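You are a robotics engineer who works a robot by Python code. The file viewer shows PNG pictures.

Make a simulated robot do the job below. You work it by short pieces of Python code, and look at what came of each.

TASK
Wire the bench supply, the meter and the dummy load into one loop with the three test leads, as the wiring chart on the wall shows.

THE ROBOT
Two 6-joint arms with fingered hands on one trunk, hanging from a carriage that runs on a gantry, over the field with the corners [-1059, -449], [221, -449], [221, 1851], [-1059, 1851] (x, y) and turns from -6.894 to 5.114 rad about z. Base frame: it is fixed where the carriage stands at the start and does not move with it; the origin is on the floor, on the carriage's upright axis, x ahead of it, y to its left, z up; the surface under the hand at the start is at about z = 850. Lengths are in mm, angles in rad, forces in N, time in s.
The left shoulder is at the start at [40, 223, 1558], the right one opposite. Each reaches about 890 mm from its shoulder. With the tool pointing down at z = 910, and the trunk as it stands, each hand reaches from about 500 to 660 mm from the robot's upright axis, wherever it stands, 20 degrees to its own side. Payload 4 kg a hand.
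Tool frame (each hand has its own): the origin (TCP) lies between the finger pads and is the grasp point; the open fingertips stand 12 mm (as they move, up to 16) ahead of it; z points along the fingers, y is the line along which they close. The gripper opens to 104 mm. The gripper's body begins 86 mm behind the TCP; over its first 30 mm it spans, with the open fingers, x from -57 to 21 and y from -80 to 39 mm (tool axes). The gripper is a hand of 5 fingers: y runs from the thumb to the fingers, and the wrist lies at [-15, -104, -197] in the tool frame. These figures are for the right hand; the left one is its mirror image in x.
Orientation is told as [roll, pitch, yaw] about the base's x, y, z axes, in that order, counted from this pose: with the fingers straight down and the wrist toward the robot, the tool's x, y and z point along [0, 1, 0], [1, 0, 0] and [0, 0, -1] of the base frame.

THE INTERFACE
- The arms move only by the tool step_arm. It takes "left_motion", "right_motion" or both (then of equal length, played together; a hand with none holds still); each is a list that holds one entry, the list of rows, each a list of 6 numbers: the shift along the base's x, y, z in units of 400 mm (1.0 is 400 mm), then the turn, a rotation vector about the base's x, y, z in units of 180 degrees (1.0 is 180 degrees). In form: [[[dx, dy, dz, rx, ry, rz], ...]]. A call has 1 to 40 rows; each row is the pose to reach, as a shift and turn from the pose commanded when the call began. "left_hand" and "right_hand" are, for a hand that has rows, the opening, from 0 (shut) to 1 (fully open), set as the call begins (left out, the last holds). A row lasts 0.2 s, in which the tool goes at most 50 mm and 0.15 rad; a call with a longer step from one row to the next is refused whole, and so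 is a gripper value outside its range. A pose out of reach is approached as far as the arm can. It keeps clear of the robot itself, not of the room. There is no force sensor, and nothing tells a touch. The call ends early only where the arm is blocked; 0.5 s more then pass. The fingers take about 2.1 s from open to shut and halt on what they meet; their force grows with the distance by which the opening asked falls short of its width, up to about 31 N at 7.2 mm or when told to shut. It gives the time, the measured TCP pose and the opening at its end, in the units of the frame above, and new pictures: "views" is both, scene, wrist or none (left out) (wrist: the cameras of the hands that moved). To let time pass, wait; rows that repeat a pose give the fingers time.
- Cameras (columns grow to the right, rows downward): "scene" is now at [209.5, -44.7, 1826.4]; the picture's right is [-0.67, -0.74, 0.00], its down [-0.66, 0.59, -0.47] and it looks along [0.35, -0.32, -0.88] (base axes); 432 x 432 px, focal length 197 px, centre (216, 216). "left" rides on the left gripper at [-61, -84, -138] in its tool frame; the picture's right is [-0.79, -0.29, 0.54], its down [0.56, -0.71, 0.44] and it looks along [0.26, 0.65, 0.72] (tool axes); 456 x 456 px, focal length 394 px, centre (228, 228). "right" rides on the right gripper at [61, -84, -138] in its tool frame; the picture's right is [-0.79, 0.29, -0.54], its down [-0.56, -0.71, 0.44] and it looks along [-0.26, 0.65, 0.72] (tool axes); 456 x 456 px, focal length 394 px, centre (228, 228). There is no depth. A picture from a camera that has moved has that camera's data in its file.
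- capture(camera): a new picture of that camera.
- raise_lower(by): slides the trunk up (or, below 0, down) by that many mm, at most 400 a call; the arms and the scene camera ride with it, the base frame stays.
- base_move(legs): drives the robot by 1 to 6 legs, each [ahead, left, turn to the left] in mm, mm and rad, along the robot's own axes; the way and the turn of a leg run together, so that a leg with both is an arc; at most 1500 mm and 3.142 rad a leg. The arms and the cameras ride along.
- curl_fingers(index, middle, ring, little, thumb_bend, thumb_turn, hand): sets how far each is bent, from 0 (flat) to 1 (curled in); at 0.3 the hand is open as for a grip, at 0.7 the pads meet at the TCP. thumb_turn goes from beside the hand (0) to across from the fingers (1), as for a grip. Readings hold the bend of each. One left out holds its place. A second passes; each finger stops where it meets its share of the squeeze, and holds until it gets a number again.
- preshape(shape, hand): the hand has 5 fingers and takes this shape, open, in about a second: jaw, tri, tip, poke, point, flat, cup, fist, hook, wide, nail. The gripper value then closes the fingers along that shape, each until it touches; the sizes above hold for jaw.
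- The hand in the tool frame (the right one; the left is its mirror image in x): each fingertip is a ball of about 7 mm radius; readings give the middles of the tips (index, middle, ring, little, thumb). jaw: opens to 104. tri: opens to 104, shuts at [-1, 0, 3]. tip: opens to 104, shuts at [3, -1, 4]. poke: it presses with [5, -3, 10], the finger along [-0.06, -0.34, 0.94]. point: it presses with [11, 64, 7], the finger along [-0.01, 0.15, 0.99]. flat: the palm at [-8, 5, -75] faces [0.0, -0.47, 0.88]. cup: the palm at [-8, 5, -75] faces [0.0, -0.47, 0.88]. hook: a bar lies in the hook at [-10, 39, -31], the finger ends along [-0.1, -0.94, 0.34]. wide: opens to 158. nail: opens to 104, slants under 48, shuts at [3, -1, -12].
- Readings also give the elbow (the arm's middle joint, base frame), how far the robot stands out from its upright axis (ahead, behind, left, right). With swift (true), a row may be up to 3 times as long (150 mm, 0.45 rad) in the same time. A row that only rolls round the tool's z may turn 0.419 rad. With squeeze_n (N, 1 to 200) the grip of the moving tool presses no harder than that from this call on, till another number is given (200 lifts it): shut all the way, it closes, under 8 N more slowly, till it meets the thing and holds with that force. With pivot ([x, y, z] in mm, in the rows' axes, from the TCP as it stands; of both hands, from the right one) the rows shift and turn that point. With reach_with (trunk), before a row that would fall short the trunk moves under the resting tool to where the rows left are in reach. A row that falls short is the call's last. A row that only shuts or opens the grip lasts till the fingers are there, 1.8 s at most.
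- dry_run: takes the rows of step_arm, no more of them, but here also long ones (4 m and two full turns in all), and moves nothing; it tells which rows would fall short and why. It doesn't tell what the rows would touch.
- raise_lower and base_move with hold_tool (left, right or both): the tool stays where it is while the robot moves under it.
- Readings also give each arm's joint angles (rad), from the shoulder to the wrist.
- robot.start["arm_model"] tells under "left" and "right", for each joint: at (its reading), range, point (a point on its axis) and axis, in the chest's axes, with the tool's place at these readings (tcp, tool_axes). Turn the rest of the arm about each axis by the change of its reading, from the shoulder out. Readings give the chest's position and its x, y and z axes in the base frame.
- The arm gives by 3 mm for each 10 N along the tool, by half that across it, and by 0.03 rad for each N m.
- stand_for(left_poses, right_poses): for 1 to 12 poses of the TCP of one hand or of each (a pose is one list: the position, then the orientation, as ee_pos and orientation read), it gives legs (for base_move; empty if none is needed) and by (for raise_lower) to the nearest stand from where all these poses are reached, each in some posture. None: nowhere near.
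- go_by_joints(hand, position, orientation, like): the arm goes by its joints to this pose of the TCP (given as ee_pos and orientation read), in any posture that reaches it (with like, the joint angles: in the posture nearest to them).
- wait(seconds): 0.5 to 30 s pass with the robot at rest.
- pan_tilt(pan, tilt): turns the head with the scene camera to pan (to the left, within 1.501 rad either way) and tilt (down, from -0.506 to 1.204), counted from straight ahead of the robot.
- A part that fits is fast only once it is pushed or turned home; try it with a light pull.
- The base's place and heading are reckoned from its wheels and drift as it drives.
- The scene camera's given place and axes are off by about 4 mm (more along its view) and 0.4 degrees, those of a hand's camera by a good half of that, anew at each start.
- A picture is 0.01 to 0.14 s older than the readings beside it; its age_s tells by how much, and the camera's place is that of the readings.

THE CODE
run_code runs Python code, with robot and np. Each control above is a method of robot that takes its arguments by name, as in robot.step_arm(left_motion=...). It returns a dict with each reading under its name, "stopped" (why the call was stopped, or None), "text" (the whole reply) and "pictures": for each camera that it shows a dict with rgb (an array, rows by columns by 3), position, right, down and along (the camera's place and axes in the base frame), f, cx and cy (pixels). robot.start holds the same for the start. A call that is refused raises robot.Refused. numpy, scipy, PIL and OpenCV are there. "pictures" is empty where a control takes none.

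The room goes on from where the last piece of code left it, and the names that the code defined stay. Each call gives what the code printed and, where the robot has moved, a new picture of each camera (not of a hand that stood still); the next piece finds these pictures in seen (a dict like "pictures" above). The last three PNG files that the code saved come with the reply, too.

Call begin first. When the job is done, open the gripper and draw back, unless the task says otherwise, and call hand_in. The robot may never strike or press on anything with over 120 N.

Request:
begin()

```text
The code runs in /workdir/runs/start0.
time_s: 0.0
left_ee_pos: [591.9, 424.1, 1178.5]
left_orientation: [0.0, -0.002, 0.0]
left_gripper_width: 103.5
left_shape: jaw
left_bend: [0.3, 0.3, 0.3, 0.3, 0.3, 0.98]
left_fingertips: [[-11.9, 57.9, 2.5], [9.9, 59.9, 3.8], [30.7, 59.3, 0.0], [55.7, 54.2, -17.7], [0.3, -59.4, 2.4]]
left_joint angles: [0.41, 0.421, 0.0, 1.56, 0.421, -1.325, -0.005]
left_elbow: [196.2, 362.5, 1283.2]
right_ee_pos: [420.9, -459.8, 1178.9]
right_orientation: [0.001, 0.0, 0.0]
right_gripper_width: 103.8
right_shape: jaw
right_bend: [0.3, 0.3, 0.3, 0.3, 0.3, 0.98]
right_fingertips: [[12.1, 57.7, 3.0], [-9.7, 59.5, 4.0], [-30.7, 58.9, -0.2], [-54.2, 54.8, -18.3], [0.4, -59.1, 1.5]]
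right_joint angles: [-0.576, 1.353, 0.0, 2.089, 0.56, -0.677, 0.883]
right_elbow: [24.1, -561.4, 1480.4]
trunk travel left (down, up): [-731.0, 69.0]
robot x, y, heading: [-1.7, -1.3, -0.001]
stands out: [668.0, 94.0, 487.0, 633.0]
chest position: [0.6, -1.0, 1559.2]
chest axes: [[1.0, 0.0, 0.0], [0.0, 1.0, 0.0], [0.0, 0.0, 1.0]]
head pan, tilt: [-0.733, 1.079]
at 0 s; pictures: scene, right, left
```

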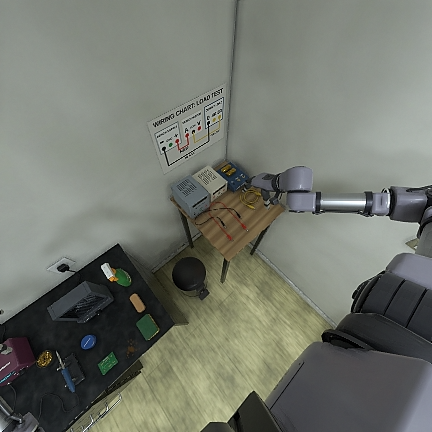

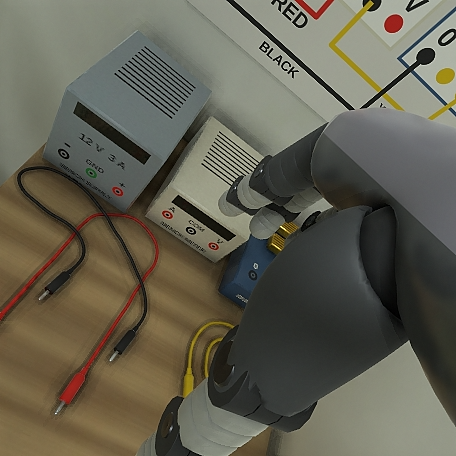

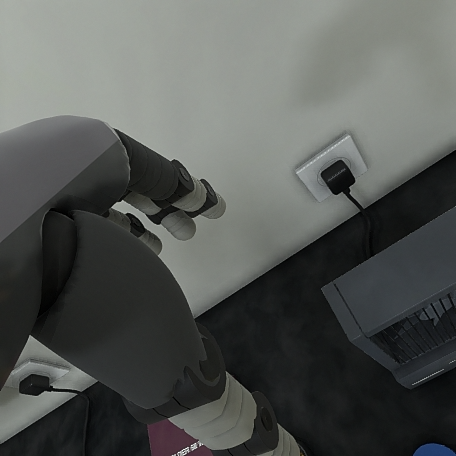

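```python
from PIL import Image
import json, cv2
s=robot.start
print(s.keys())
print(s['arm_model'])
for k,p in s['pictures'].items():
    print(k,{a:b for a,b in p.items() if a!='rgb'})
def up(p,box=None,sc=3,name='a.png'):
    im=Image.fromarray(np.asarray(p['rgb']).astype(np.uint8))
    if box: im=im.crop(box)
    im=im.resize((int(im.width*sc),int(im.height*sc)),Image.BICUBIC); im.save(name)
up(s['pictures']['scene'],(130,70,310,290),5,'a.png')
up(s['pictures']['right'],None,2.5,'b.png')
```

```text
dict_keys(['stopped', 'text', 'time_s', 'left_ee_pos', 'left_orientation', 'left_gripper_width', 'left_shape', 'left_bend', 'left_fingertips', 'left_joint angles', 'left_elbow', 'right_ee_pos', 'right_orientation', 'right_gripper_width', 'right_shape', 'right_bend', 'right_fingertips', 'right_joint angles', 'right_elbow', 'trunk travel left (down, up)', 'robot x, y, heading', 'stands out', 'chest position', 'chest axes', 'head pan, tilt', 'pictures', 'arm_model'])
{'left': {'at': [0.41068, 0.4201, 0.0, 1.55963, 0.42115, -1.3254, -0.00471], 'range': [[-1.15192, 2.96706], [-0.40143, 2.56563], [0.0, 0.0], [0.03491, 2.51327], [-2.86234, 2.86234], [-2.00713, 2.00713], [-3.00197, 3.00197]], 'point': [[40.0, 152.4, 0.0], [40.0, 223.0, 0.0], [77.6, 265.1, -86.4], [193.2, 363.3, -276.0], [294.9, 376.1, -262.9], [488.1, 439.7, -181.2], [521.2, 439.7, -225.2]], 'axis': [[0.0, -1.0, 0.0], [0.9169, 0.0, 0.3992], [0.0, 0.0, 0.0], [0.1628, -0.9131, -0.3739], [-0.9209, -0.0046, -0.3898], [0.0038, -1.0, 0.0028], [-0.6018, 0.0, 0.7986]], 'slides': [False, False, False, False, False, False, False], 'tcp': [592.5, 424.7, -378.5], 'tool_axes': [[0.0, 1.0, 0.0], [1.0, 0.0, 0.0], [0.0, 0.0, -1.0]]}, 'right': {'at': [-0.57648, 1.35193, 0.0, 2.09003, 0.56077, -0.67719, 0.88331], 'range': [[-1.15192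, 2.96706], [-0.40143, 2.56563], [0.0, 0.0], [0.03491, 2.51327], [-2.86234, 2.86234], [-2.00713, 2.00713], [-3.00197, 3.00197]], 'point': [[40.0, -152.3, 0.0], [40.0, -223.0, 0.0], [27.8, -323.8, -18.8], [24.7, -558.9, -79.1], [111.9, -536.7, -129.9], [315.7, -474.7, -181.3], [348.8, -474.7, -225.2]], 'axis': [[0.0, -1.0, 0.0], [-0.8384, 0.0, 0.5451], [0.0, 0.0, 0.0], [0.5321, -0.217, 0.8184], [0.7866, 0.4844, -0.383], [0.6172, -0.6346, 0.4651], [0.6019, 0.0001, -0.7986]], 'slides': [False, False, False, False, False, False, False], 'tcp': [420.2, -459.6, -378.5], 'tool_axes': [[-0.0001, 1.0, 0.0001], [1.0, 0.0001, 0.0001], [0.0001, 0.0001, -1.0]]}}
scene {'position': array([ 209.5,  -44.7, 1826.4]), 'right': array([-0.6691, -0.7432,  0.    ]), 'down': array([-0.655 ,  0.5896, -0.4726]), 'along': array([ 0.3512, -0.3162, -0.8813]), 'f': 197.4, 'cx': 216.0, 'cy': 216.0, 'age_s': 0.054}
right {'position': array([ 337. , -400.7, 1316.7]), 'right': array([ 0.2884, -0.7893,  0.5421]), 'down': array([-0.7062, -0.5576, -0.4362]), 'along': array([ 0.6466, -0.257 , -0.7182]), 'f': 394.2, 'cx': 228.0, 'cy': 228.0, 'age_s': 0.042}
left {'position': array([ 510.3,  364.1, 1316.5]), 'right': array([-0.2889, -0.789 , -0.5422]), 'down': array([-0.7068,  0.5578, -0.4351]), 'along': array([ 0.6457,  0.2575, -0.7188]), 'f': 394.2, 'cx': 228.0, 'cy': 228.0, 'age_s': 0.031}
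at 0 s; pictures: a.png, b.png
```

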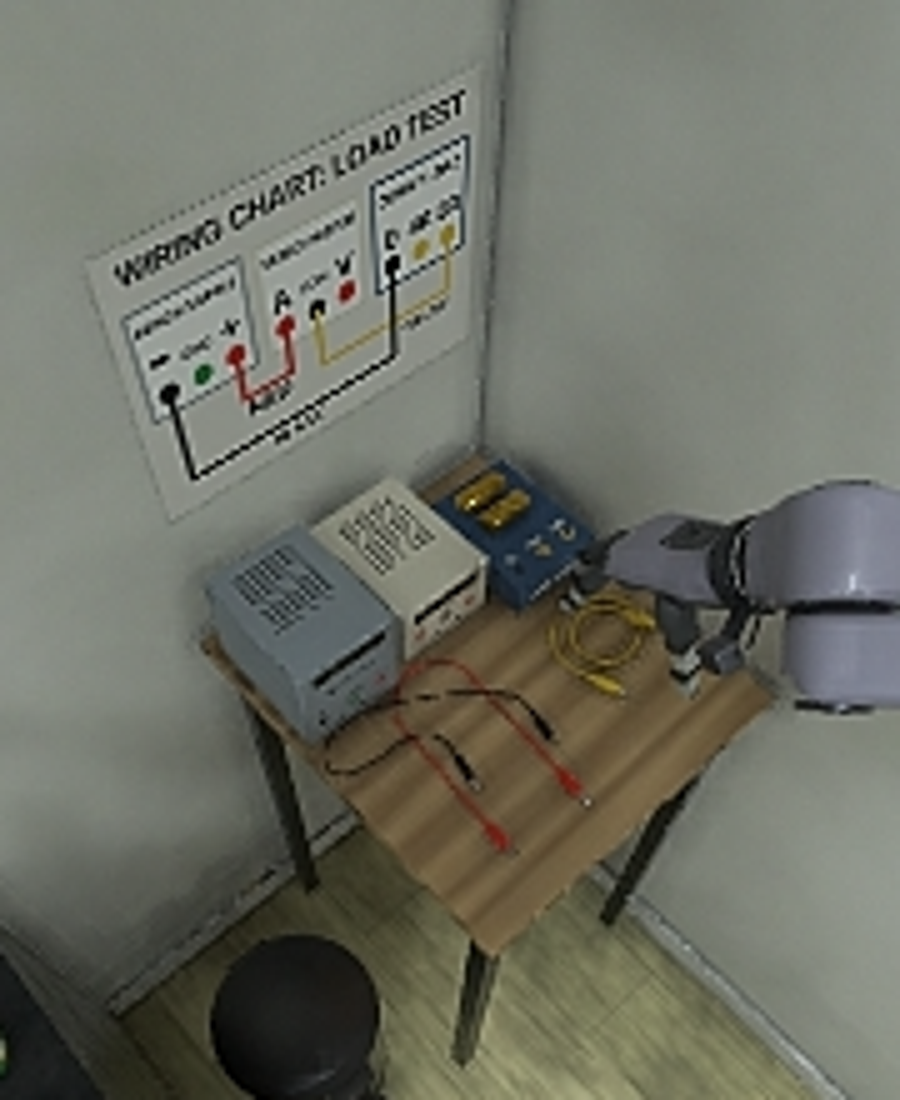

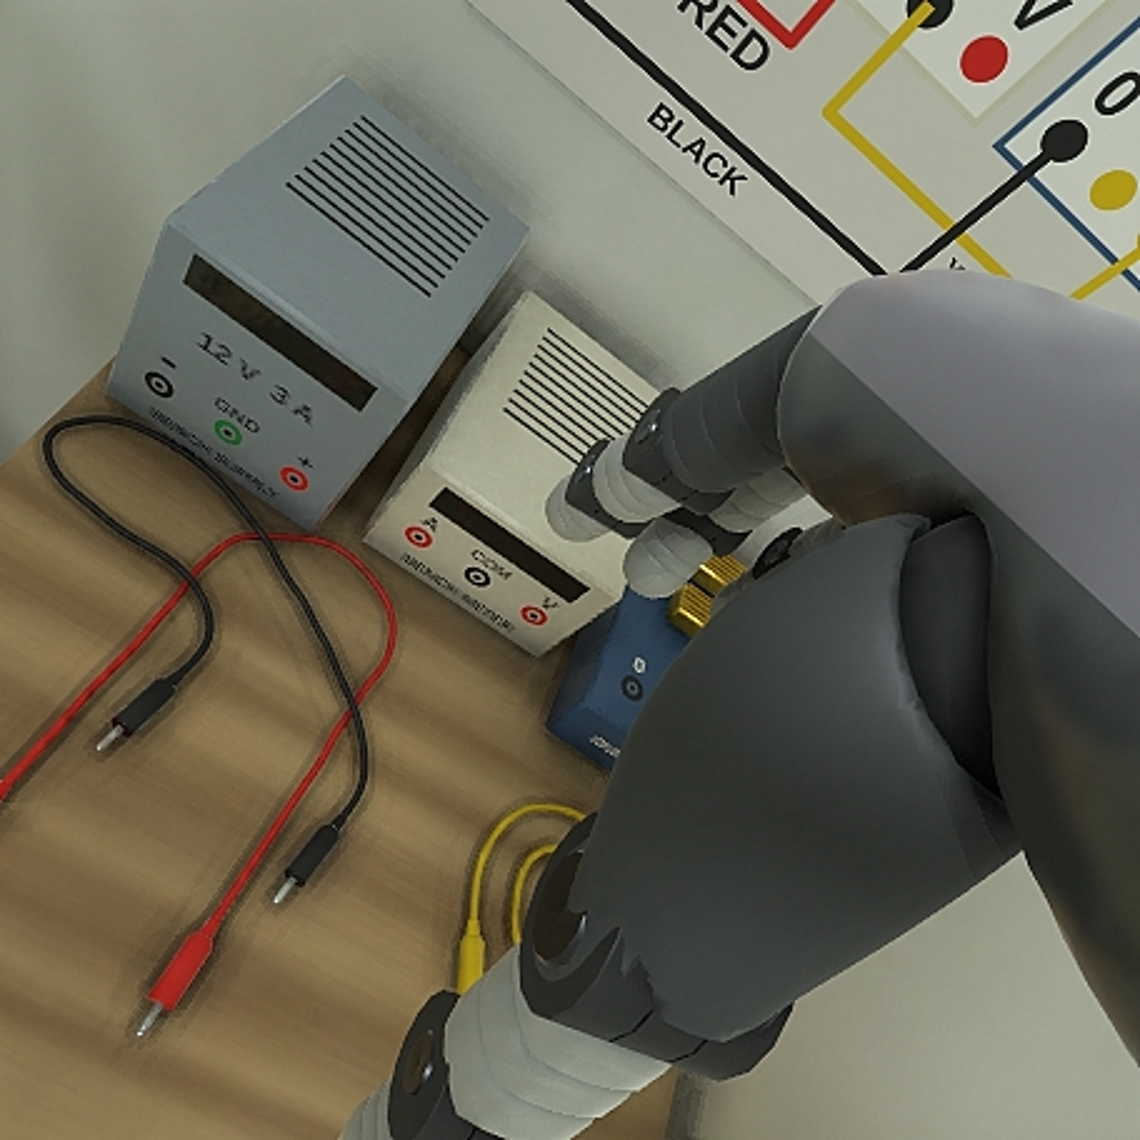

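```python
np.set_printoptions(precision=2,suppress=True,linewidth=150)
def ray(p,u,v):
    d=np.array(p['along'])+np.array(p['right'])*(u-p['cx'])/p['f']+np.array(p['down'])*(v-p['cy'])/p['f']
    return np.array(p['position'],float),d/np.linalg.norm(d)
def onz(p,u,v,z):
    o,d=ray(p,u,v); return o+d*(z-o[2])/d[2]
def onx(p,u,v,x):
    o,d=ray(p,u,v); return o+d*(x-o[0])/d[0]
def proj(p,X):
    d=np.array(X,float)-p['position']; z=d@p['along']
    return np.array([p['cx']+p['f']*(d@p['right'])/z,p['cy']+p['f']*(d@p['down'])/z])
def tri(obs):
    A=np.zeros((3,3));b=np.zeros(3)
    for p,u,v in obs:
        o,d=ray(p,u,v);M=np.eye(3)-np.outer(d,d);A+=M;b+=M@o
    X=np.linalg.solve(A,b)
    return X,[np.round(proj(p,X)-[u,v],1) for p,u,v in obs]
S0=s['pictures']['scene'];R0=s['pictures']['right']
f=lambda u,v:(130+u/5,70+v/5)
for n,(u,v) in dict(fl=(490,955),fr=(778,695),bl=(200,645),br=(485,452)).items():
    print(n,onz(S0,*f(u,v),850))
for n,(u,v) in dict(wall_floor1=(110,1015),wall_floor2=(370,815),w3=(600,875),w4=(840,1095)).items():
    print(n,onz(S0,*f(u,v),0))
g=lambda u,v:(u/2.5,v/2.5)
for n,a,b in [('minus',(322,720),(159,384)),('plus',(383,679),(294,478)),('A',(420,636),(419,537)),('V',(470,601),(534,615)),('0',(515,575),(632,688)),('redtip',(588,802),(142,1031)),('supplytopfl',(283,667),(168,221))]:
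    print(n,tri([(S0,*f(*a)),(R0,*g(*b))]))
```

```text
fl [ 368.65 -268.77  850.  ]
fr [ 365.93 -721.37  850.  ]
bl [ 864.07 -269.8   850.  ]
br [ 859.93 -728.12  850.  ]
wall_floor1 [889.62 125.79  -0.  ]
wall_floor2 [ 874.03 -480.98    0.  ]
w3 [ 477.93 -731.65    0.  ]
w4 [ -82.72 -748.38   -0.  ]
minus (array([ 681.11, -308.21,  867.19]), [array([0., 0.]), array([ 0.1, -0. ])])
plus (array([ 674.24, -391.67,  872.82]), [array([-0. , -0.1]), array([-0.6,  0.2])])
A (array([ 695.67, -466.84,  863.09]), [array([ 0. , -0.4]), array([-1.5,  0.5])])
V (array([ 696.15, -548.92,  860.22]), [array([ 0.2, -0.8]), array([-3.3,  0.5])])
0 (array([ 686.86, -619.37,  864.42]), [array([ 0.8, -1.5]), array([-6.4, -0.4])])
redtip (array([ 421.6 , -474.95,  822.52]), [array([0.5, 0.3]), array([ 1.2, -3.1])])
supplytopfl (array([ 699.38, -285.31,  963.45]), [array([0.2, 1.9]), array([ 7.7, -3.3])])
at 0 s; pictures: none, as the robot has not moved
```

```python
from scipy.spatial.transform import Rotation as Rot
from scipy.optimize import least_squares
R_0=np.array([[0,1,0],[1,0,0],[0,0,-1.]]).T
def ori2R(o): return Rot.from_euler('xyz',o).as_matrix()@R_0
def R2ori(R): return Rot.from_matrix(R@R_0.T).as_euler('xyz')
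AM=s['arm_model']
def fk(hand,q):
    m=AM[hand]; R=np.eye(3); t=np.zeros(3); pts=[]
    for i in range(7):
        p=np.array(m['point'][i]); pts.append(R@p+t)
        a=np.array(m['axis'][i])
        if np.linalg.norm(a)<.5: continue
        a=a/np.linalg.norm(a)
        Ri=Rot.from_rotvec(a*(q[i]-m['at'][i])).as_matrix()
        t=R@(p-Ri@p)+t; R=R@Ri
    return R@np.array(m['tcp'])+t, R@np.array(m['tool_axes']).T, np.array(pts)
st=dict(s)
def upd(r):
    global st
    for k,v in r.items():
        if k not in('pictures',): st[k]=v
    if r.get('stopped'): print('STOPPED',r['stopped'])
    return r
def pose(h): return np.array(st[h+'_ee_pos'],float), ori2R(st[h+'_orientation'])
def chest(): return np.array(st['chest position'],float), np.array(st['chest axes'],float).T
IDX=[0,1,3,4,5,6]
def ik(hand,P,R,ch=None,q0=None,n=12,seed=0):
    c,C=ch if ch is not None else chest()
    Pc=C.T@(np.array(P)-c); Rc=C.T@R
    rg=np.array(AM[hand]['range'])[IDX]
    rs=np.random.RandomState(seed); out=[]
    def res(x):
        q=np.zeros(7);q[IDX]=x
        p,r,_=fk(hand,q)
        return np.r_[(p-Pc)/200,Rot.from_matrix(r@Rc.T).as_rotvec()]
    for k in range(n):
        x0=np.clip(np.array(q0)[IDX],rg[:,0]+1e-3,rg[:,1]-1e-3) if (k==0 and q0 is not None) else rs.uniform(rg[:,0],rg[:,1])
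        r=least_squares(res,x0,bounds=(rg[:,0],rg[:,1]),max_nfev=40)
        if r.cost<1e-6:
            q=np.zeros(7);q[IDX]=r.x
            if not any(np.abs(q-o[0]).max()<.05 for o in out):
                pts=fk(hand,q)[2]@C.T+c
                out.append((q,pts[3],pts[5],np.minimum(r.x-rg[:,0],rg[:,1]-r.x).min()))
    return out
print(fk('right',st['right_joint angles']))
import time
t=time.time()
for o in ik('right',*pose('right')): print(o)
print(time.time()-t)
print(robot.dry_run(right_motion=[[[0,0,0,0,0,0.5]]])['text'])
print(robot.dry_run(right_motion=[[[0,0,0,0,0,-0.5]]])['text'])
```

```text
(array([ 420.63, -460.25, -378.17]), array([[-0.,  1.,  0.],
       [ 1.,  0., -0.],
       [-0.,  0., -1.]]), array([[  40.  , -152.3 ,    0.  ],
       [  40.  , -223.  ,    0.  ],
       [  27.87, -323.82,  -18.72],
       [  24.93, -558.98,  -78.81],
       [ 112.15, -536.88, -129.62],
       [ 315.98, -474.97, -181.01],
       [ 349.12, -475.05, -224.89]]))
(array([-0.53,  1.28,  0.  ,  2.09,  0.59, -0.73,  0.8 ]), array([  17.91, -553.99, 1459.65]), array([ 316.42, -475.07, 1376.1 ]), np.float64(0.41977699106061195))
(array([-0.77,  2.02,  0.  ,  1.86, -2.58,  0.26, -1.66]), array([ 165.72, -534.52, 1644.31]), array([ 316.44, -475.07, 1376.11]), np.float64(0.2807179263880819))
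(array([-0.43,  1.47,  0.  ,  1.78, -2.02,  0.55, -2.74]), array([  54.33, -566.51, 1516.54]), array([ 316.43, -475.08, 1376.11]), np.float64(0.2624147486401638))
1.5245308876037598
right hand would fall short: row 1 (row 1: the arm can't take that pose from this posture; short by 1.0 mm and 1.553 rad; another posture of the arm reaches the last pose; with reach_with the robot looks for a place from which the rows are in reach)
right fingertips at the last pose, as now bent (base frame): [[409.0, -402.0, 1176.0], [430.0, -401.0, 1175.0], [451.0, -401.0, 1179.0], [475.0, -405.0, 1197.0], [420.0, -519.0, 1177.0]]
every row is in reach
right fingertips at the last pose, as now bent (base frame): [[431.0, -518.0, 1176.0], [410.0, -519.0, 1175.0], [389.0, -519.0, 1179.0], [365.0, -515.0, 1197.0], [420.0, -401.0, 1177.0]]
at 0 s; pictures: scene
```

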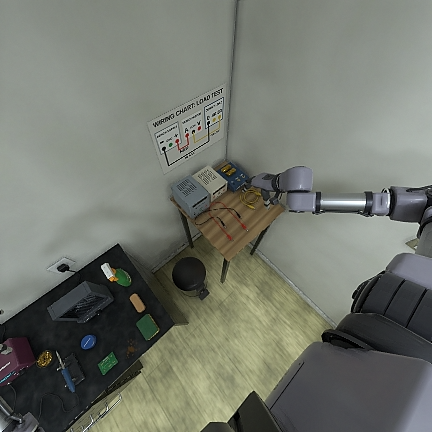

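```python
cmd={h:pose(h) for h in('left','right')}
cmd['left']=(cmd['left'][0],R_0.copy());cmd['right']=(cmd['right'][0],R_0.copy())
def rows_to(h,wps,step=30,rstep=0.11,start=None):
    P0,R0_=start if start is not None else cmd[h]
    rows=[];Pa,Ra=P0,R0_;poses=[]
    for P,R in wps:
        P=np.array(P,float); rv=Rot.from_matrix(R@Ra.T).as_rotvec()
        n=max(1,int(np.ceil(max(np.linalg.norm(P-Pa)/step,np.linalg.norm(rv)/rstep))))
        for i in range(1,n+1):
            poses.append((Pa+(P-Pa)*i/n,Rot.from_rotvec(rv*i/n).as_matrix()@Ra))
        Pa,Ra=P,R
    return poses
def mkrows(poses,P0,R0_):
    return [list(map(float,np.r_[(p-P0)/400,Rot.from_matrix(r@R0_.T).as_rotvec()/np.pi])) for p,r in poses]
def rep(h):
    P,R=pose(h)
    print(h,'pos',P,'err',P-cmd[h][0],'rerr',np.degrees(Rot.from_matrix(R@cmd[h][1].T).as_rotvec()),'w',st[h+'_gripper_width'],'q',np.array(st[h+'_joint angles']),'elb',st[h+'_elbow'],'t',st['time_s'])
def move(h,*wps,step=30,rstep=0.11,grip=None,views='none',hold=0,quiet=False,**kw):
    poses=rows_to(h,wps,step,rstep); poses+= [poses[-1]]*hold
    r=None
    while poses:
        ch,poses=poses[:40],poses[40:]
        a={h+'_motion':[mkrows(ch,*cmd[h])],'views':views if not poses else 'none'}
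        if grip is not None: a[h+'_hand']=grip
        r=upd(robot.step_arm(**a,**kw))
        cmd[h]=ch[-1]
        if r['stopped'] or 'short' in r['text']:
            print(r['text']); cmd[h]=pose(h); break
    if not quiet: rep(h)
    return r
def dry(h,*wps):
    poses=rows_to(h,wps,100,0.3)
    print(robot.dry_run(**{h+'_motion':[mkrows(poses[:40],*cmd[h])]})['text'])
def Rz(a): return Rot.from_euler('z',a,degrees=True).as_matrix()
def Ry(a): return Rot.from_euler('y',a,degrees=True).as_matrix()
def Rx(a): return Rot.from_euler('x',a,degrees=True).as_matrix()
def cap(c):
    r=robot.capture(camera=c); return r['pictures'][c]
dry('right',([430,-400,1170],Rz(-60)@R_0))
r=move('right',([430,-400,1170],Rz(-60)@R_0))
print(r['text'])
R1=cap('right');S1=cap('scene')
up(R1,None,2.5,'a.png')
```

```text
every row is in reach
right fingertips at the last pose, as now bent (base frame): [[468.0, -445.0, 1167.0], [450.0, -456.0, 1166.0], [432.0, -466.0, 1170.0], [409.0, -475.0, 1188.0], [400.0, -349.0, 1168.0]]
right pos [ 429.1 -400.3 1171.2] err [-0.9 -0.3  1.2] rerr [ 0.01 -0.13 -0.22] w 103.7 q [ 0.06  0.17  0.    2.   -0.4  -1.71  0.94] elb [89.4, -280.2, 1222.0] t 2.5
time_s: 2.5
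left_ee_pos: [592.1, 424.0, 1178.5]
left_orientation: [0.0, -0.002, 0.0]
left_gripper_width: 103.5
left_shape: jaw
left_bend: [0.3, 0.3, 0.3, 0.3, 0.3, 0.98]
left_fingertips: [[-11.9, 57.9, 2.5], [9.9, 59.9, 3.8], [30.7, 59.3, 0.0], [55.7, 54.2, -17.7], [0.3, -59.4, 2.4]]
left_joint angles: [0.41, 0.421, 0.0, 1.56, 0.421, -1.325, -0.005]
left_elbow: [196.2, 362.5, 1283.2]
right_ee_pos: [429.1, -400.3, 1171.2]
right_orientation: [0.002, -0.001, -1.051]
right_gripper_width: 103.7
right_shape: jaw
right_bend: [0.3, 0.3, 0.3, 0.3, 0.3, 0.98]
right_fingertips: [[12.1, 57.7, 3.0], [-9.7, 59.5, 4.0], [-30.7, 58.9, -0.2], [-54.2, 54.8, -18.3], [0.4, -59.1, 1.5]]
right_joint angles: [0.056, 0.166, 0.0, 2.005, -0.396, -1.714, 0.942]
right_elbow: [89.4, -280.2, 1222.0]
right joints allow a turn about the tool's z of: [0.698, -2.793]
trunk travel left (down, up): [-731.0, 69.0]
robot x, y, heading: [-1.7, -1.3, -0.001]
stands out: [669.0, 94.0, 487.0, 484.0]
chest position: [0.7, -1.0, 1559.2]
chest axes: [[1.0, 0.0, 0.0001], [0.0, 1.0, 0.0], [-0.0001, 0.0, 1.0]]
head pan, tilt: [-0.733, 1.079]
at 2 s; pictures: scene, right, a.png
```

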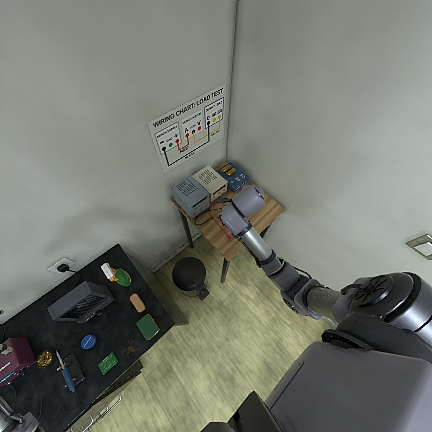

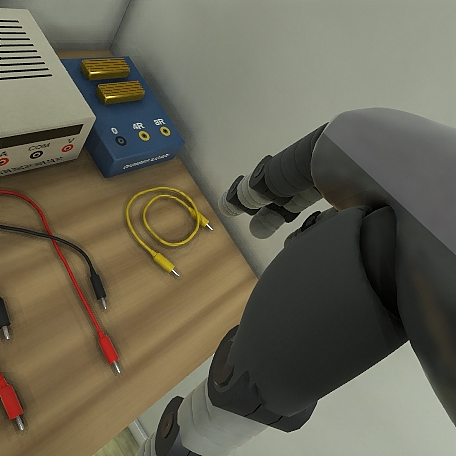

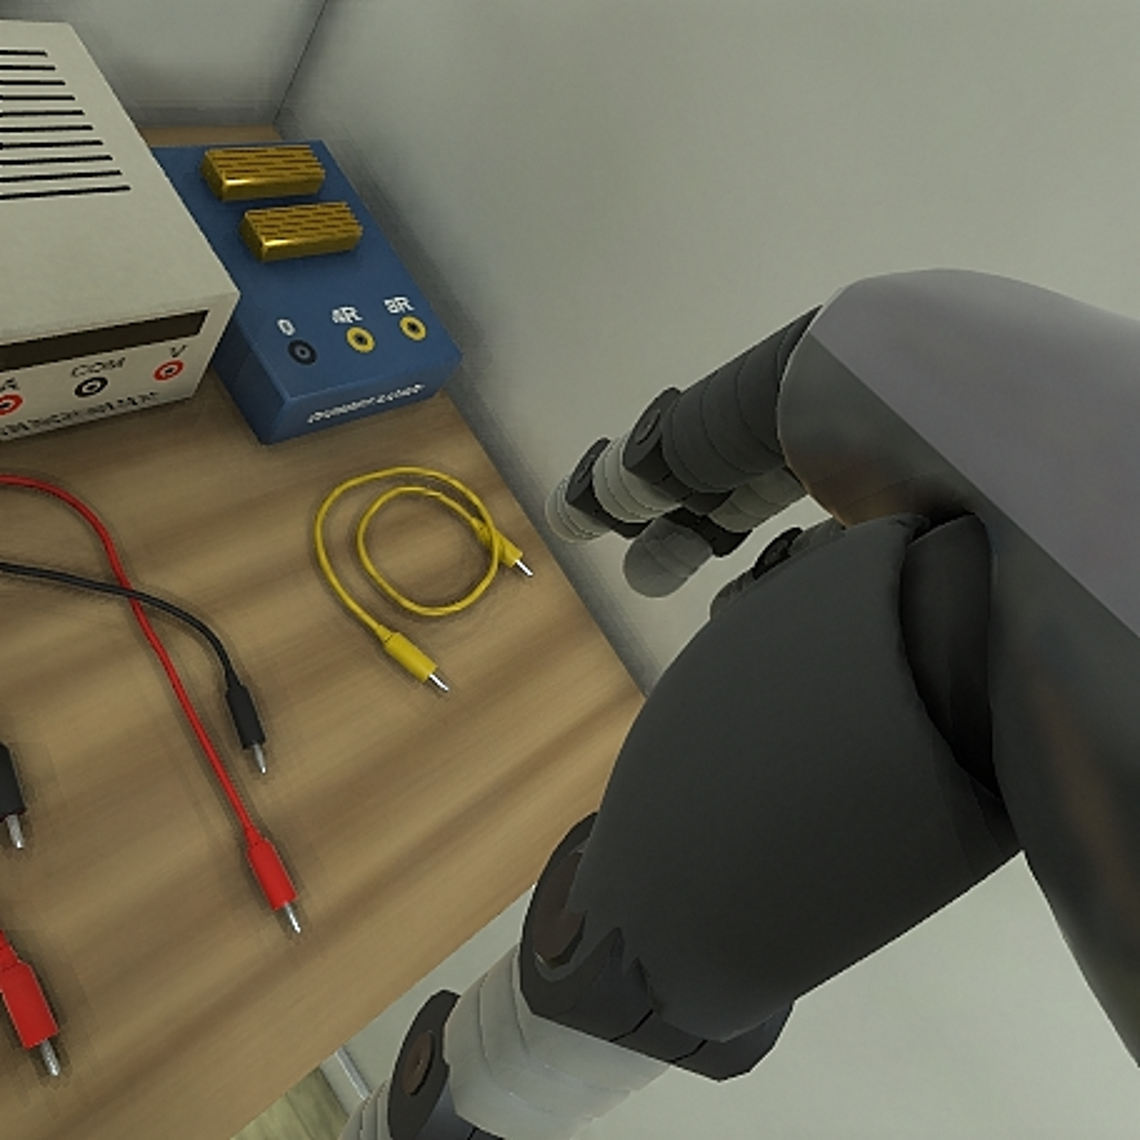

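```python
views=[R0,R1]
r=move('right',([450,-400,1200],Ry(-35)@Rz(-25)@R_0))
R2=cap('right');up(R2,None,2.5,'a.png')
r=move('right',([450,-370,1080],Rz(-30)@R_0))
R3=cap('right');up(R3,None,2.5,'b.png')
r=move('right',([470,-500,1060],Rz(-40)@R_0))
R4=cap('right');up(R4,None,2.5,'c.png')
```

```text
right pos [ 448.7 -399.5 1200.2] err [-1.3  0.5  0.2] rerr [-0.03  0.12  0.21] w 103.7 q [-0.44  0.53  0.    2.09 -0.44 -0.63  1.27] elb [-59.2, -398.4, 1274.8] t 4.6
right pos [ 448.3 -371.9 1079.5] err [-1.7 -1.9 -0.5] rerr [ 0.16  0.17 -0.08] w 103.7 q [-0.07  0.18  0.    1.87 -0.17 -1.25  0.6 ] elb [47.5, -284.2, 1220.5] t 6.2
right pos [ 469.7 -498.9 1064.3] err [-0.3  1.1  4.3] rerr [ 0.33 -0.05  0.01] w 103.7 q [ 0.    0.47  0.    1.61  0.03 -1.13  0.81] elb [69.8, -381.0, 1252.6] t 7.7
at 8 s; pictures: scene, right, a.png, b.png, c.png
```

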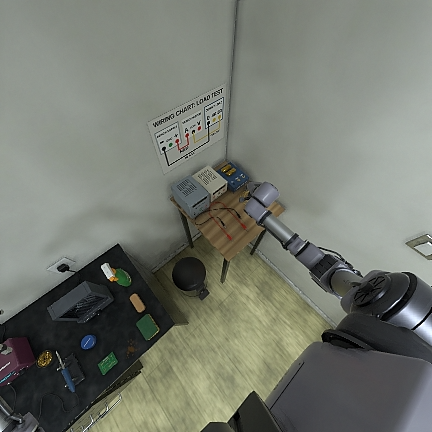

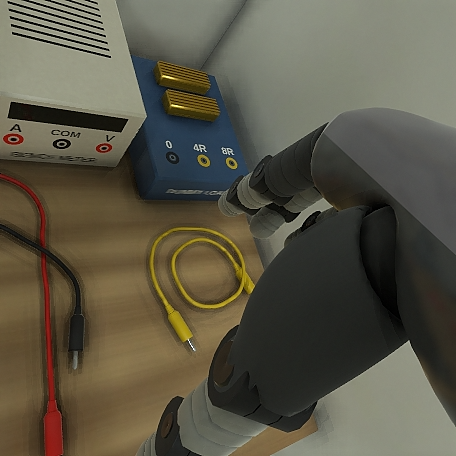

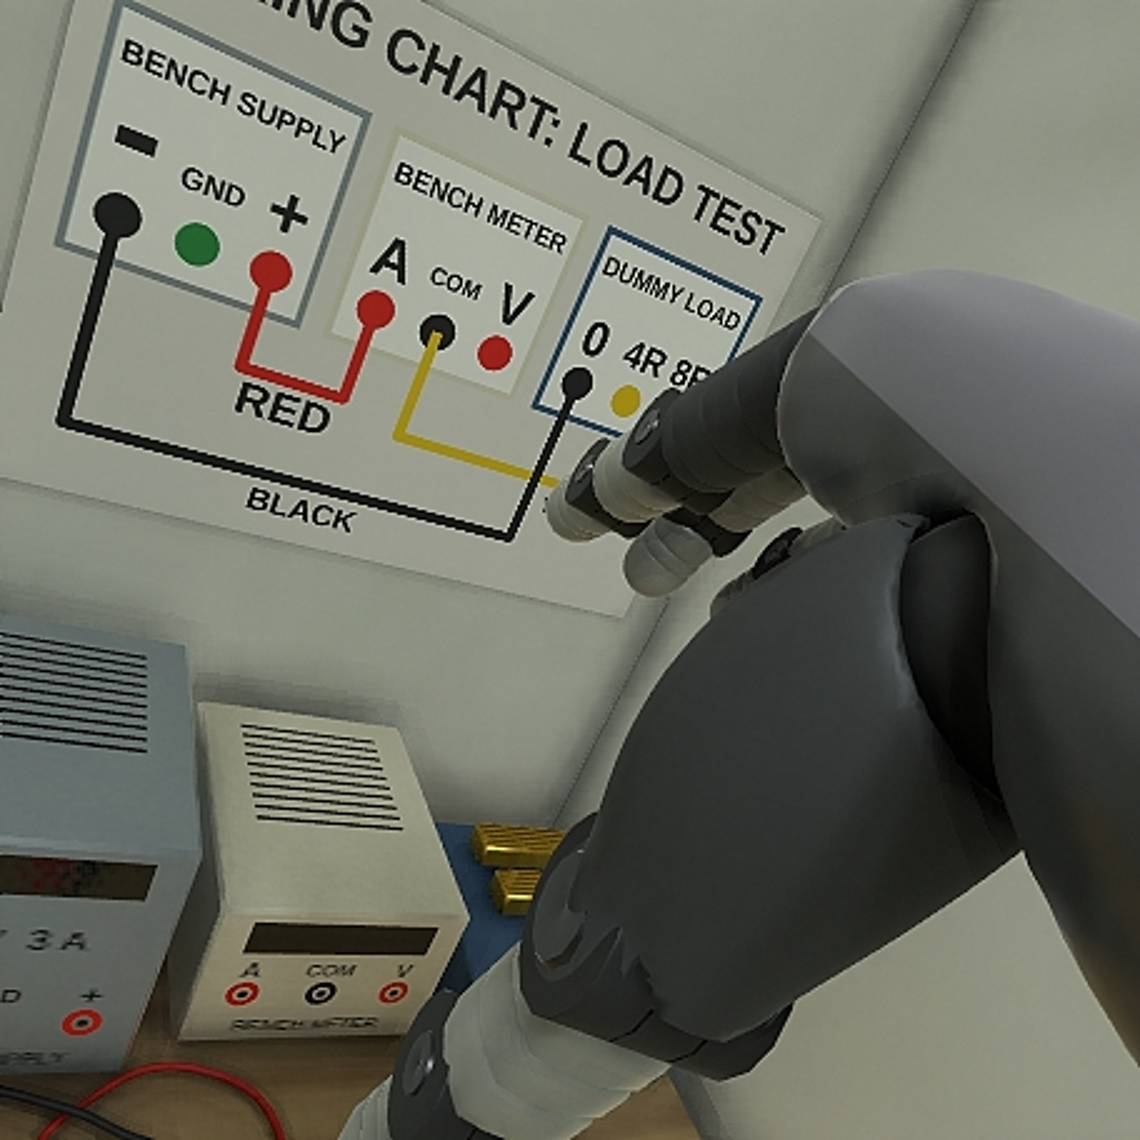

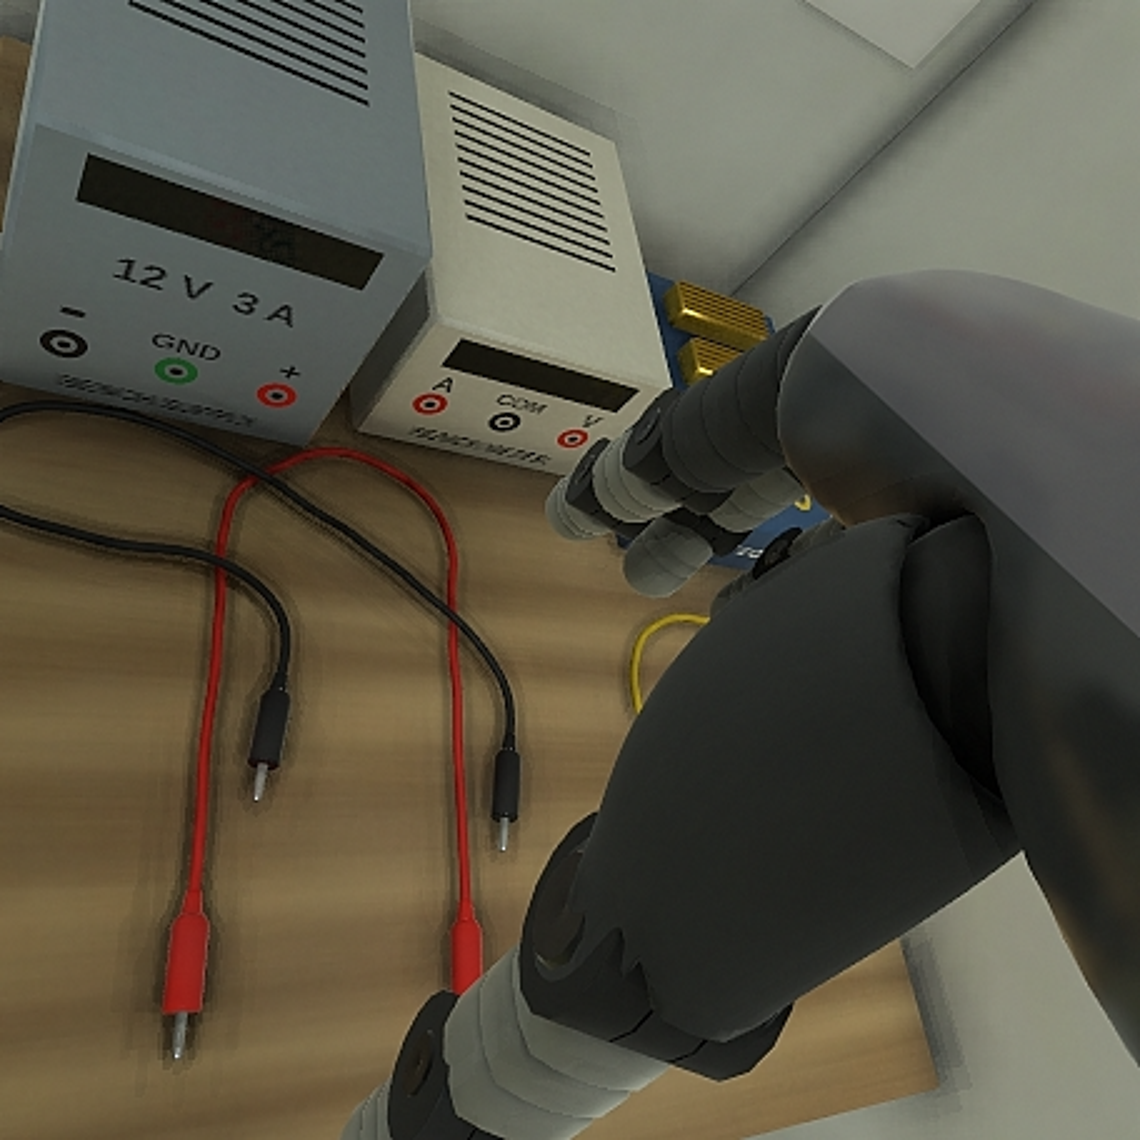

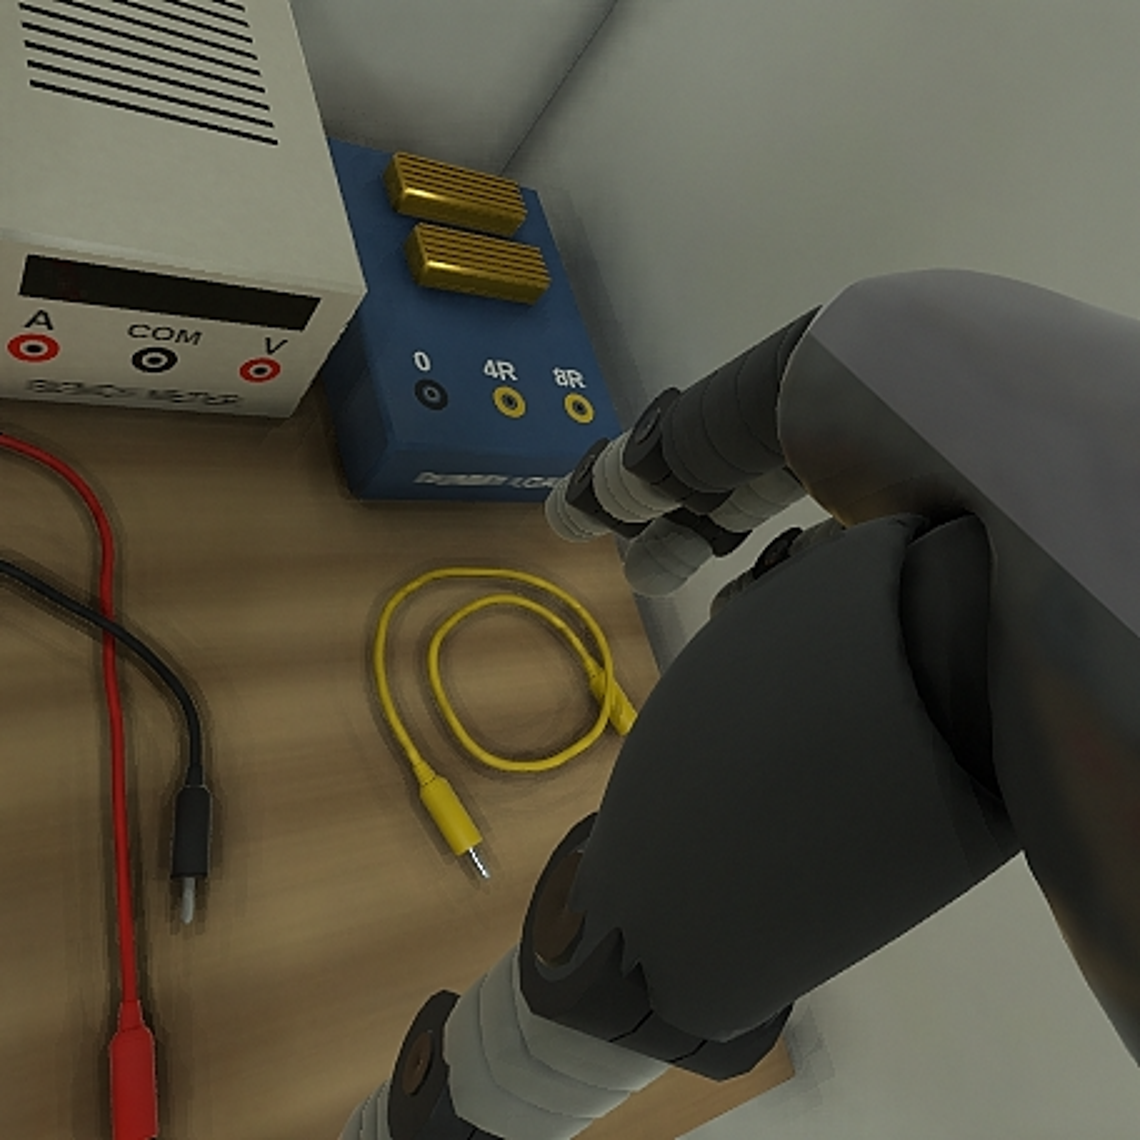

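```python
V=[R0,R1,R2,R3,R4]
def G(u,v,sc=2.5): return (u/sc,v/sc)
ob={
'minus':{0:(159,384),3:(64,343)},
'gnd':{0:(228,432),3:(176,371)},
'plus':{0:(294,478),2:(82,1022),3:(276,395)},
'A':{0:(419,537),2:(242,994),3:(430,404),4:(34,348)},
'COM':{0:(477,577),1:(91,386),2:(320,993),3:(504,421),4:(154,360)},
'V':{0:(534,615),1:(169,370),2:(394,992),3:(572,438),4:(260,370)},
'0':{0:(632,688),1:(302,352),4:(431,394)},
'4R':{1:(360,339),4:(509,402)},
'8R':{1:(412,328),4:(579,408)},
'redR_tip':{0:(141,1034),1:(297,932)},
'redL_tip':{1:(54,1075),3:(177,1058)},
'blkR_tip':{0:(277,903),1:(264,773),3:(503,851),4:(187,922)},
'blkL_tip':{0:(98,750),1:(19,848),3:(257,802)},
'yelA_tip':{1:(448,691),4:(488,878)},
'meter_bl':{0:(363,541),2:(181,1040),3:(356,432)},
'meter_br':{0:(535,656),1:(195,396),4:(290,417)},
'meter_tr':{1:(239,292),2:(469,917),3:(671,386),4:(367,290)},
'sup_br':{0:(316,528),3:(308,446),2:(125,1072)},
'sup_tl':{0:(168,221),3:(36,124)},
'sup_tr':{2:(200,850),3:(430,258)},
'load_bl':{0:(547,722),1:(267,445),4:(358,500)},
'tab_fr':{3:(937,1087),4:(793,1074)},
'chart_br':{2:(620,617),3:(911,67)},
}
W={}
for n,o in ob.items():
    X,e=tri([(V[i],*G(*uv)) for i,uv in o.items()]);W[n]=X;print(n,X,[list(map(float,a)) for a in e])
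```

```text
minus [ 667.39 -311.94  886.14] [[0.3, -0.5], [-0.1, 0.8]]
gnd [ 667.   -352.16  885.4 ] [[0.2, -0.4], [-0.1, 0.5]]
plus [ 667.11 -392.23  883.44] [[-0.0, -0.1], [0.7, -1.1], [-0.6, 1.0]]
A [ 682.46 -464.79  883.52] [[-0.1, -0.6], [0.5, -1.6], [-0.8, 0.4], [1.2, 2.0]]
COM [ 685.05 -505.96  880.81] [[0.3, -0.7], [0.6, 0.7], [0.3, -1.5], [-1.2, 0.4], [1.0, 1.3]]
V [ 684.98 -546.75  880.99] [[0.3, -0.4], [0.6, 0.5], [-0.2, -1.4], [-0.9, 0.2], [0.8, 1.3]]
0 [ 674.58 -617.55  889.95] [[0.4, -0.6], [-0.1, 0.0], [0.0, 0.9]]
4R [ 673.42 -656.69  892.49] [[0.2, -0.1], [-0.2, 0.1]]
8R [ 672.64 -696.03  893.66] [[0.4, -0.2], [-0.5, 0.1]]
redR_tip [ 413.52 -472.09  844.82] [[-0.3, 0.1], [0.1, -0.3]]
redL_tip [ 421.79 -363.63  861.12] [[1.5, 0.3], [-1.2, -1.3]]
blkR_tip [ 483.61 -495.29  851.2 ] [[-0.5, -0.8], [1.1, -0.2], [-1.3, -0.1], [1.4, 0.0]]
blkL_tip [ 505.11 -392.35  849.97] [[0.4, -0.4], [1.8, 0.2], [-1.6, -0.4]]
yelA_tip [ 474.61 -613.43  842.1 ] [[0.1, 0.1], [-0.0, -0.2]]
meter_bl [ 684.03 -443.83  848.35] [[0.2, 0.1], [-0.5, -0.5], [0.2, 0.6]]
meter_br [ 682.97 -567.8   852.4 ] [[0.8, -0.7], [-0.2, 0.4], [-0.2, 0.9]]
meter_tr [ 689.37 -572.79  932.41] [[0.8, 0.4], [0.0, -1.6], [-1.1, 0.2], [0.4, 1.1]]
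sup_br [ 667.89 -417.65  851.64] [[-0.7, 1.6], [-0.4, 0.5], [0.3, -2.9]]
sup_tl [ 666.85 -289.58  984.32] [[-0.0, 0.0], [-0.0, -0.1]]
sup_tr [ 662.28 -413.68  987.69] [[-0.1, 0.5], [0.2, -0.5]]
load_bl [ 640.39 -586.83  859.38] [[-0.1, 0.5], [0.5, 0.3], [-0.7, -1.2]]
tab_fr [ 360.92 -736.14  845.7 ] [[-0.3, -0.3], [0.3, 0.3]]
chart_br [ 875.17 -710.21 1041.79] [[-0.0, -0.4], [-0.1, 0.6]]
at 8 s; pictures: none, as the robot has not moved
```

```python
def camR(p): return np.array([p['right'],p['down'],p['along']]).T
def orth(M):
    u,_,v=np.linalg.svd(M);return u@v
CAM={}
for h in('left','right'):
    p=s['pictures'][h];P=np.array(s[h+'_ee_pos']);R=ori2R(s[h+'_orientation'])
    CAM[h]=(R.T@(p['position']-P),orth(R.T@camR(p)));print(h,CAM[h])
r=move('right',([470,-400,1150],Rz(-30)@R_0),([470,-200,1150],R_0))
ims=[]
for sh in['nail','tip','tri']:
    r=upd(robot.preshape(shape=sh,hand='right'));print(sh,r['right_bend'],r['right_fingertips'],r['right_gripper_width'])
    for g_ in(0.25,0.1):
        r=move('right',cmd['right'],grip=g_,hold=3,quiet=True);print(sh,g_,r['right_bend'],r['right_fingertips'],r['right_gripper_width'])
    ims.append(cap('right')['rgb'])
Image.fromarray(np.hstack(ims)).save('a.png')
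```

```text
left (array([ -60.  ,  -81.32, -138.16]), array([[-0.79,  0.56,  0.26],
       [-0.29, -0.71,  0.64],
       [ 0.54,  0.43,  0.72]]))
right (array([  59.24,  -83.9 , -137.74]), array([[-0.79, -0.56, -0.26],
       [ 0.29, -0.71,  0.65],
       [-0.54,  0.44,  0.72]]))
time_s: 10.4
left_ee_pos: [592.0, 423.8, 1178.4]
left_orientation: [0.0, -0.002, 0.0]
left_gripper_width: 103.5
left_shape: jaw
left_bend: [0.3, 0.3, 0.3, 0.3, 0.3, 0.98]
left_fingertips: [[-11.9, 57.9, 2.5], [9.9, 59.9, 3.8], [30.7, 59.3, 0.0], [55.7, 54.2, -17.7], [0.3, -59.4, 2.4]]
left_joint angles: [0.41, 0.421, 0.0, 1.56, 0.421, -1.325, -0.005]
left_elbow: [196.2, 362.5, 1283.2]
right_ee_pos: [467.6, -232.5, 1150.7]
right_orientation: [0.003, 0.001, -0.081]
right_gripper_width: 103.7
right_shape: jaw
right_bend: [0.3, 0.3, 0.3, 0.3, 0.3, 0.98]
right_fingertips: [[12.1, 57.7, 3.0], [-9.7, 59.5, 4.0], [-30.7, 58.9, -0.2], [-54.2, 54.8, -18.3], [0.4, -59.1, 1.5]]
right_joint angles: [0.049, -0.199, 0.0, 2.046, -0.213, -1.44, -0.019]
right_elbow: [87.9, -157.7, 1224.9]
right hand out of reach, approached as far as the arm can: row 12 (row 12: the arm would meet the robot's body; short by 33.0 mm and 0.087 rad)
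right joints allow a turn about the tool's z of: [0.0, -1.745]
trunk travel left (down, up): [-731.0, 69.0]
robot x, y, heading: [-1.7, -1.3, -0.001]
stands out: [668.0, 94.0, 487.0, 300.0]
chest position: [0.6, -1.1, 1559.2]
chest axes: [[1.0, 0.0, 0.0], [0.0, 1.0, -0.0001], [0.0, 0.0001, 1.0]]
head pan, tilt: [-0.733, 1.079]
right pos [ 467.6 -232.5 1150.7] err [0. 0. 0.] rerr [0. 0. 0.] w 103.7 q [ 0.05 -0.2   0.    2.05 -0.21 -1.44 -0.02] elb [87.9, -157.7, 1224.9] t 10.4
nail [0.32, 0.92, 0.92, 0.93, 0.3, 0.98] [[10.7, 56.7, 3.7], [-9.7, -2.8, -45.4], [-26.2, -8.1, -50.7], [-41.9, -10.1, -57.5], [0.4, -59.1, 1.5]] 99.0
nail 0.25 [0.71, 0.93, 0.95, 0.96, 0.5, 1.0] [[8.2, 18.7, -12.3], [-9.8, -3.4, -46.0], [-25.5, -6.9, -55.0], [-42.0, -8.7, -61.6], [0.3, -20.8, -12.8]] 24.9
nail 0.1 [0.74, 0.93, 0.95, 0.96, 0.5, 1.0] [[7.0, 10.3, -12.8], [-9.8, -3.4, -46.0], [-25.5, -6.9, -55.0], [-41.7, -10.2, -61.9], [1.3, -12.7, -13.3]] 9.7
tip [0.32, 0.93, 0.95, 0.96, 0.36, 0.98] [[9.8, 53.0, 3.4], [-9.8, -3.4, -46.0], [-25.5, -6.9, -55.0], [-41.7, -10.2, -61.9], [0.1, -59.1, 2.2]] 95.0
tip 0.25 [0.6, 0.93, 0.95, 0.96, 0.59, 1.0] [[7.1, 18.3, 3.9], [-9.8, -3.4, -46.0], [-25.5, -6.9, -55.0], [-41.7, -10.2, -61.9], [-0.8, -21.7, 3.3]] 27.2
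tip 0.1 [0.67, 0.93, 0.95, 0.96, 0.67, 1.0] [[6.1, 10.6, 3.5], [-9.8, -3.4, -46.0], [-25.5, -6.9, -55.0], [-41.7, -10.2, -61.9], [0.1, -13.5, 3.1]] 9.8
tri [0.31, 0.33, 0.95, 0.96, 0.33, 0.98] [[10.6, 58.7, 3.6], [-9.7, 55.5, 3.7], [-25.5, -6.9, -55.0], [-41.7, -10.2, -61.9], [0.0, -59.1, 2.4]] 96.3
tri 0.25 [0.6, 0.6, 0.95, 0.97, 0.59, 1.0] [[6.9, 19.9, 3.6], [-9.5, 20.1, 4.2], [-25.5, -6.9, -55.0], [-41.7, -10.2, -61.9], [0.2, -20.7, 3.0]] 26.8
tri 0.1 [0.66, 0.66, 0.95, 0.96, 0.67, 1.0] [[6.9, 12.5, 4.0], [-10.1, 12.0, 3.8], [-25.8, -6.5, -56.5], [-41.7, -10.2, -61.9], [-0.1, -12.6, 2.6]] 9.0
at 26 s; pictures: scene, right, a.png
```

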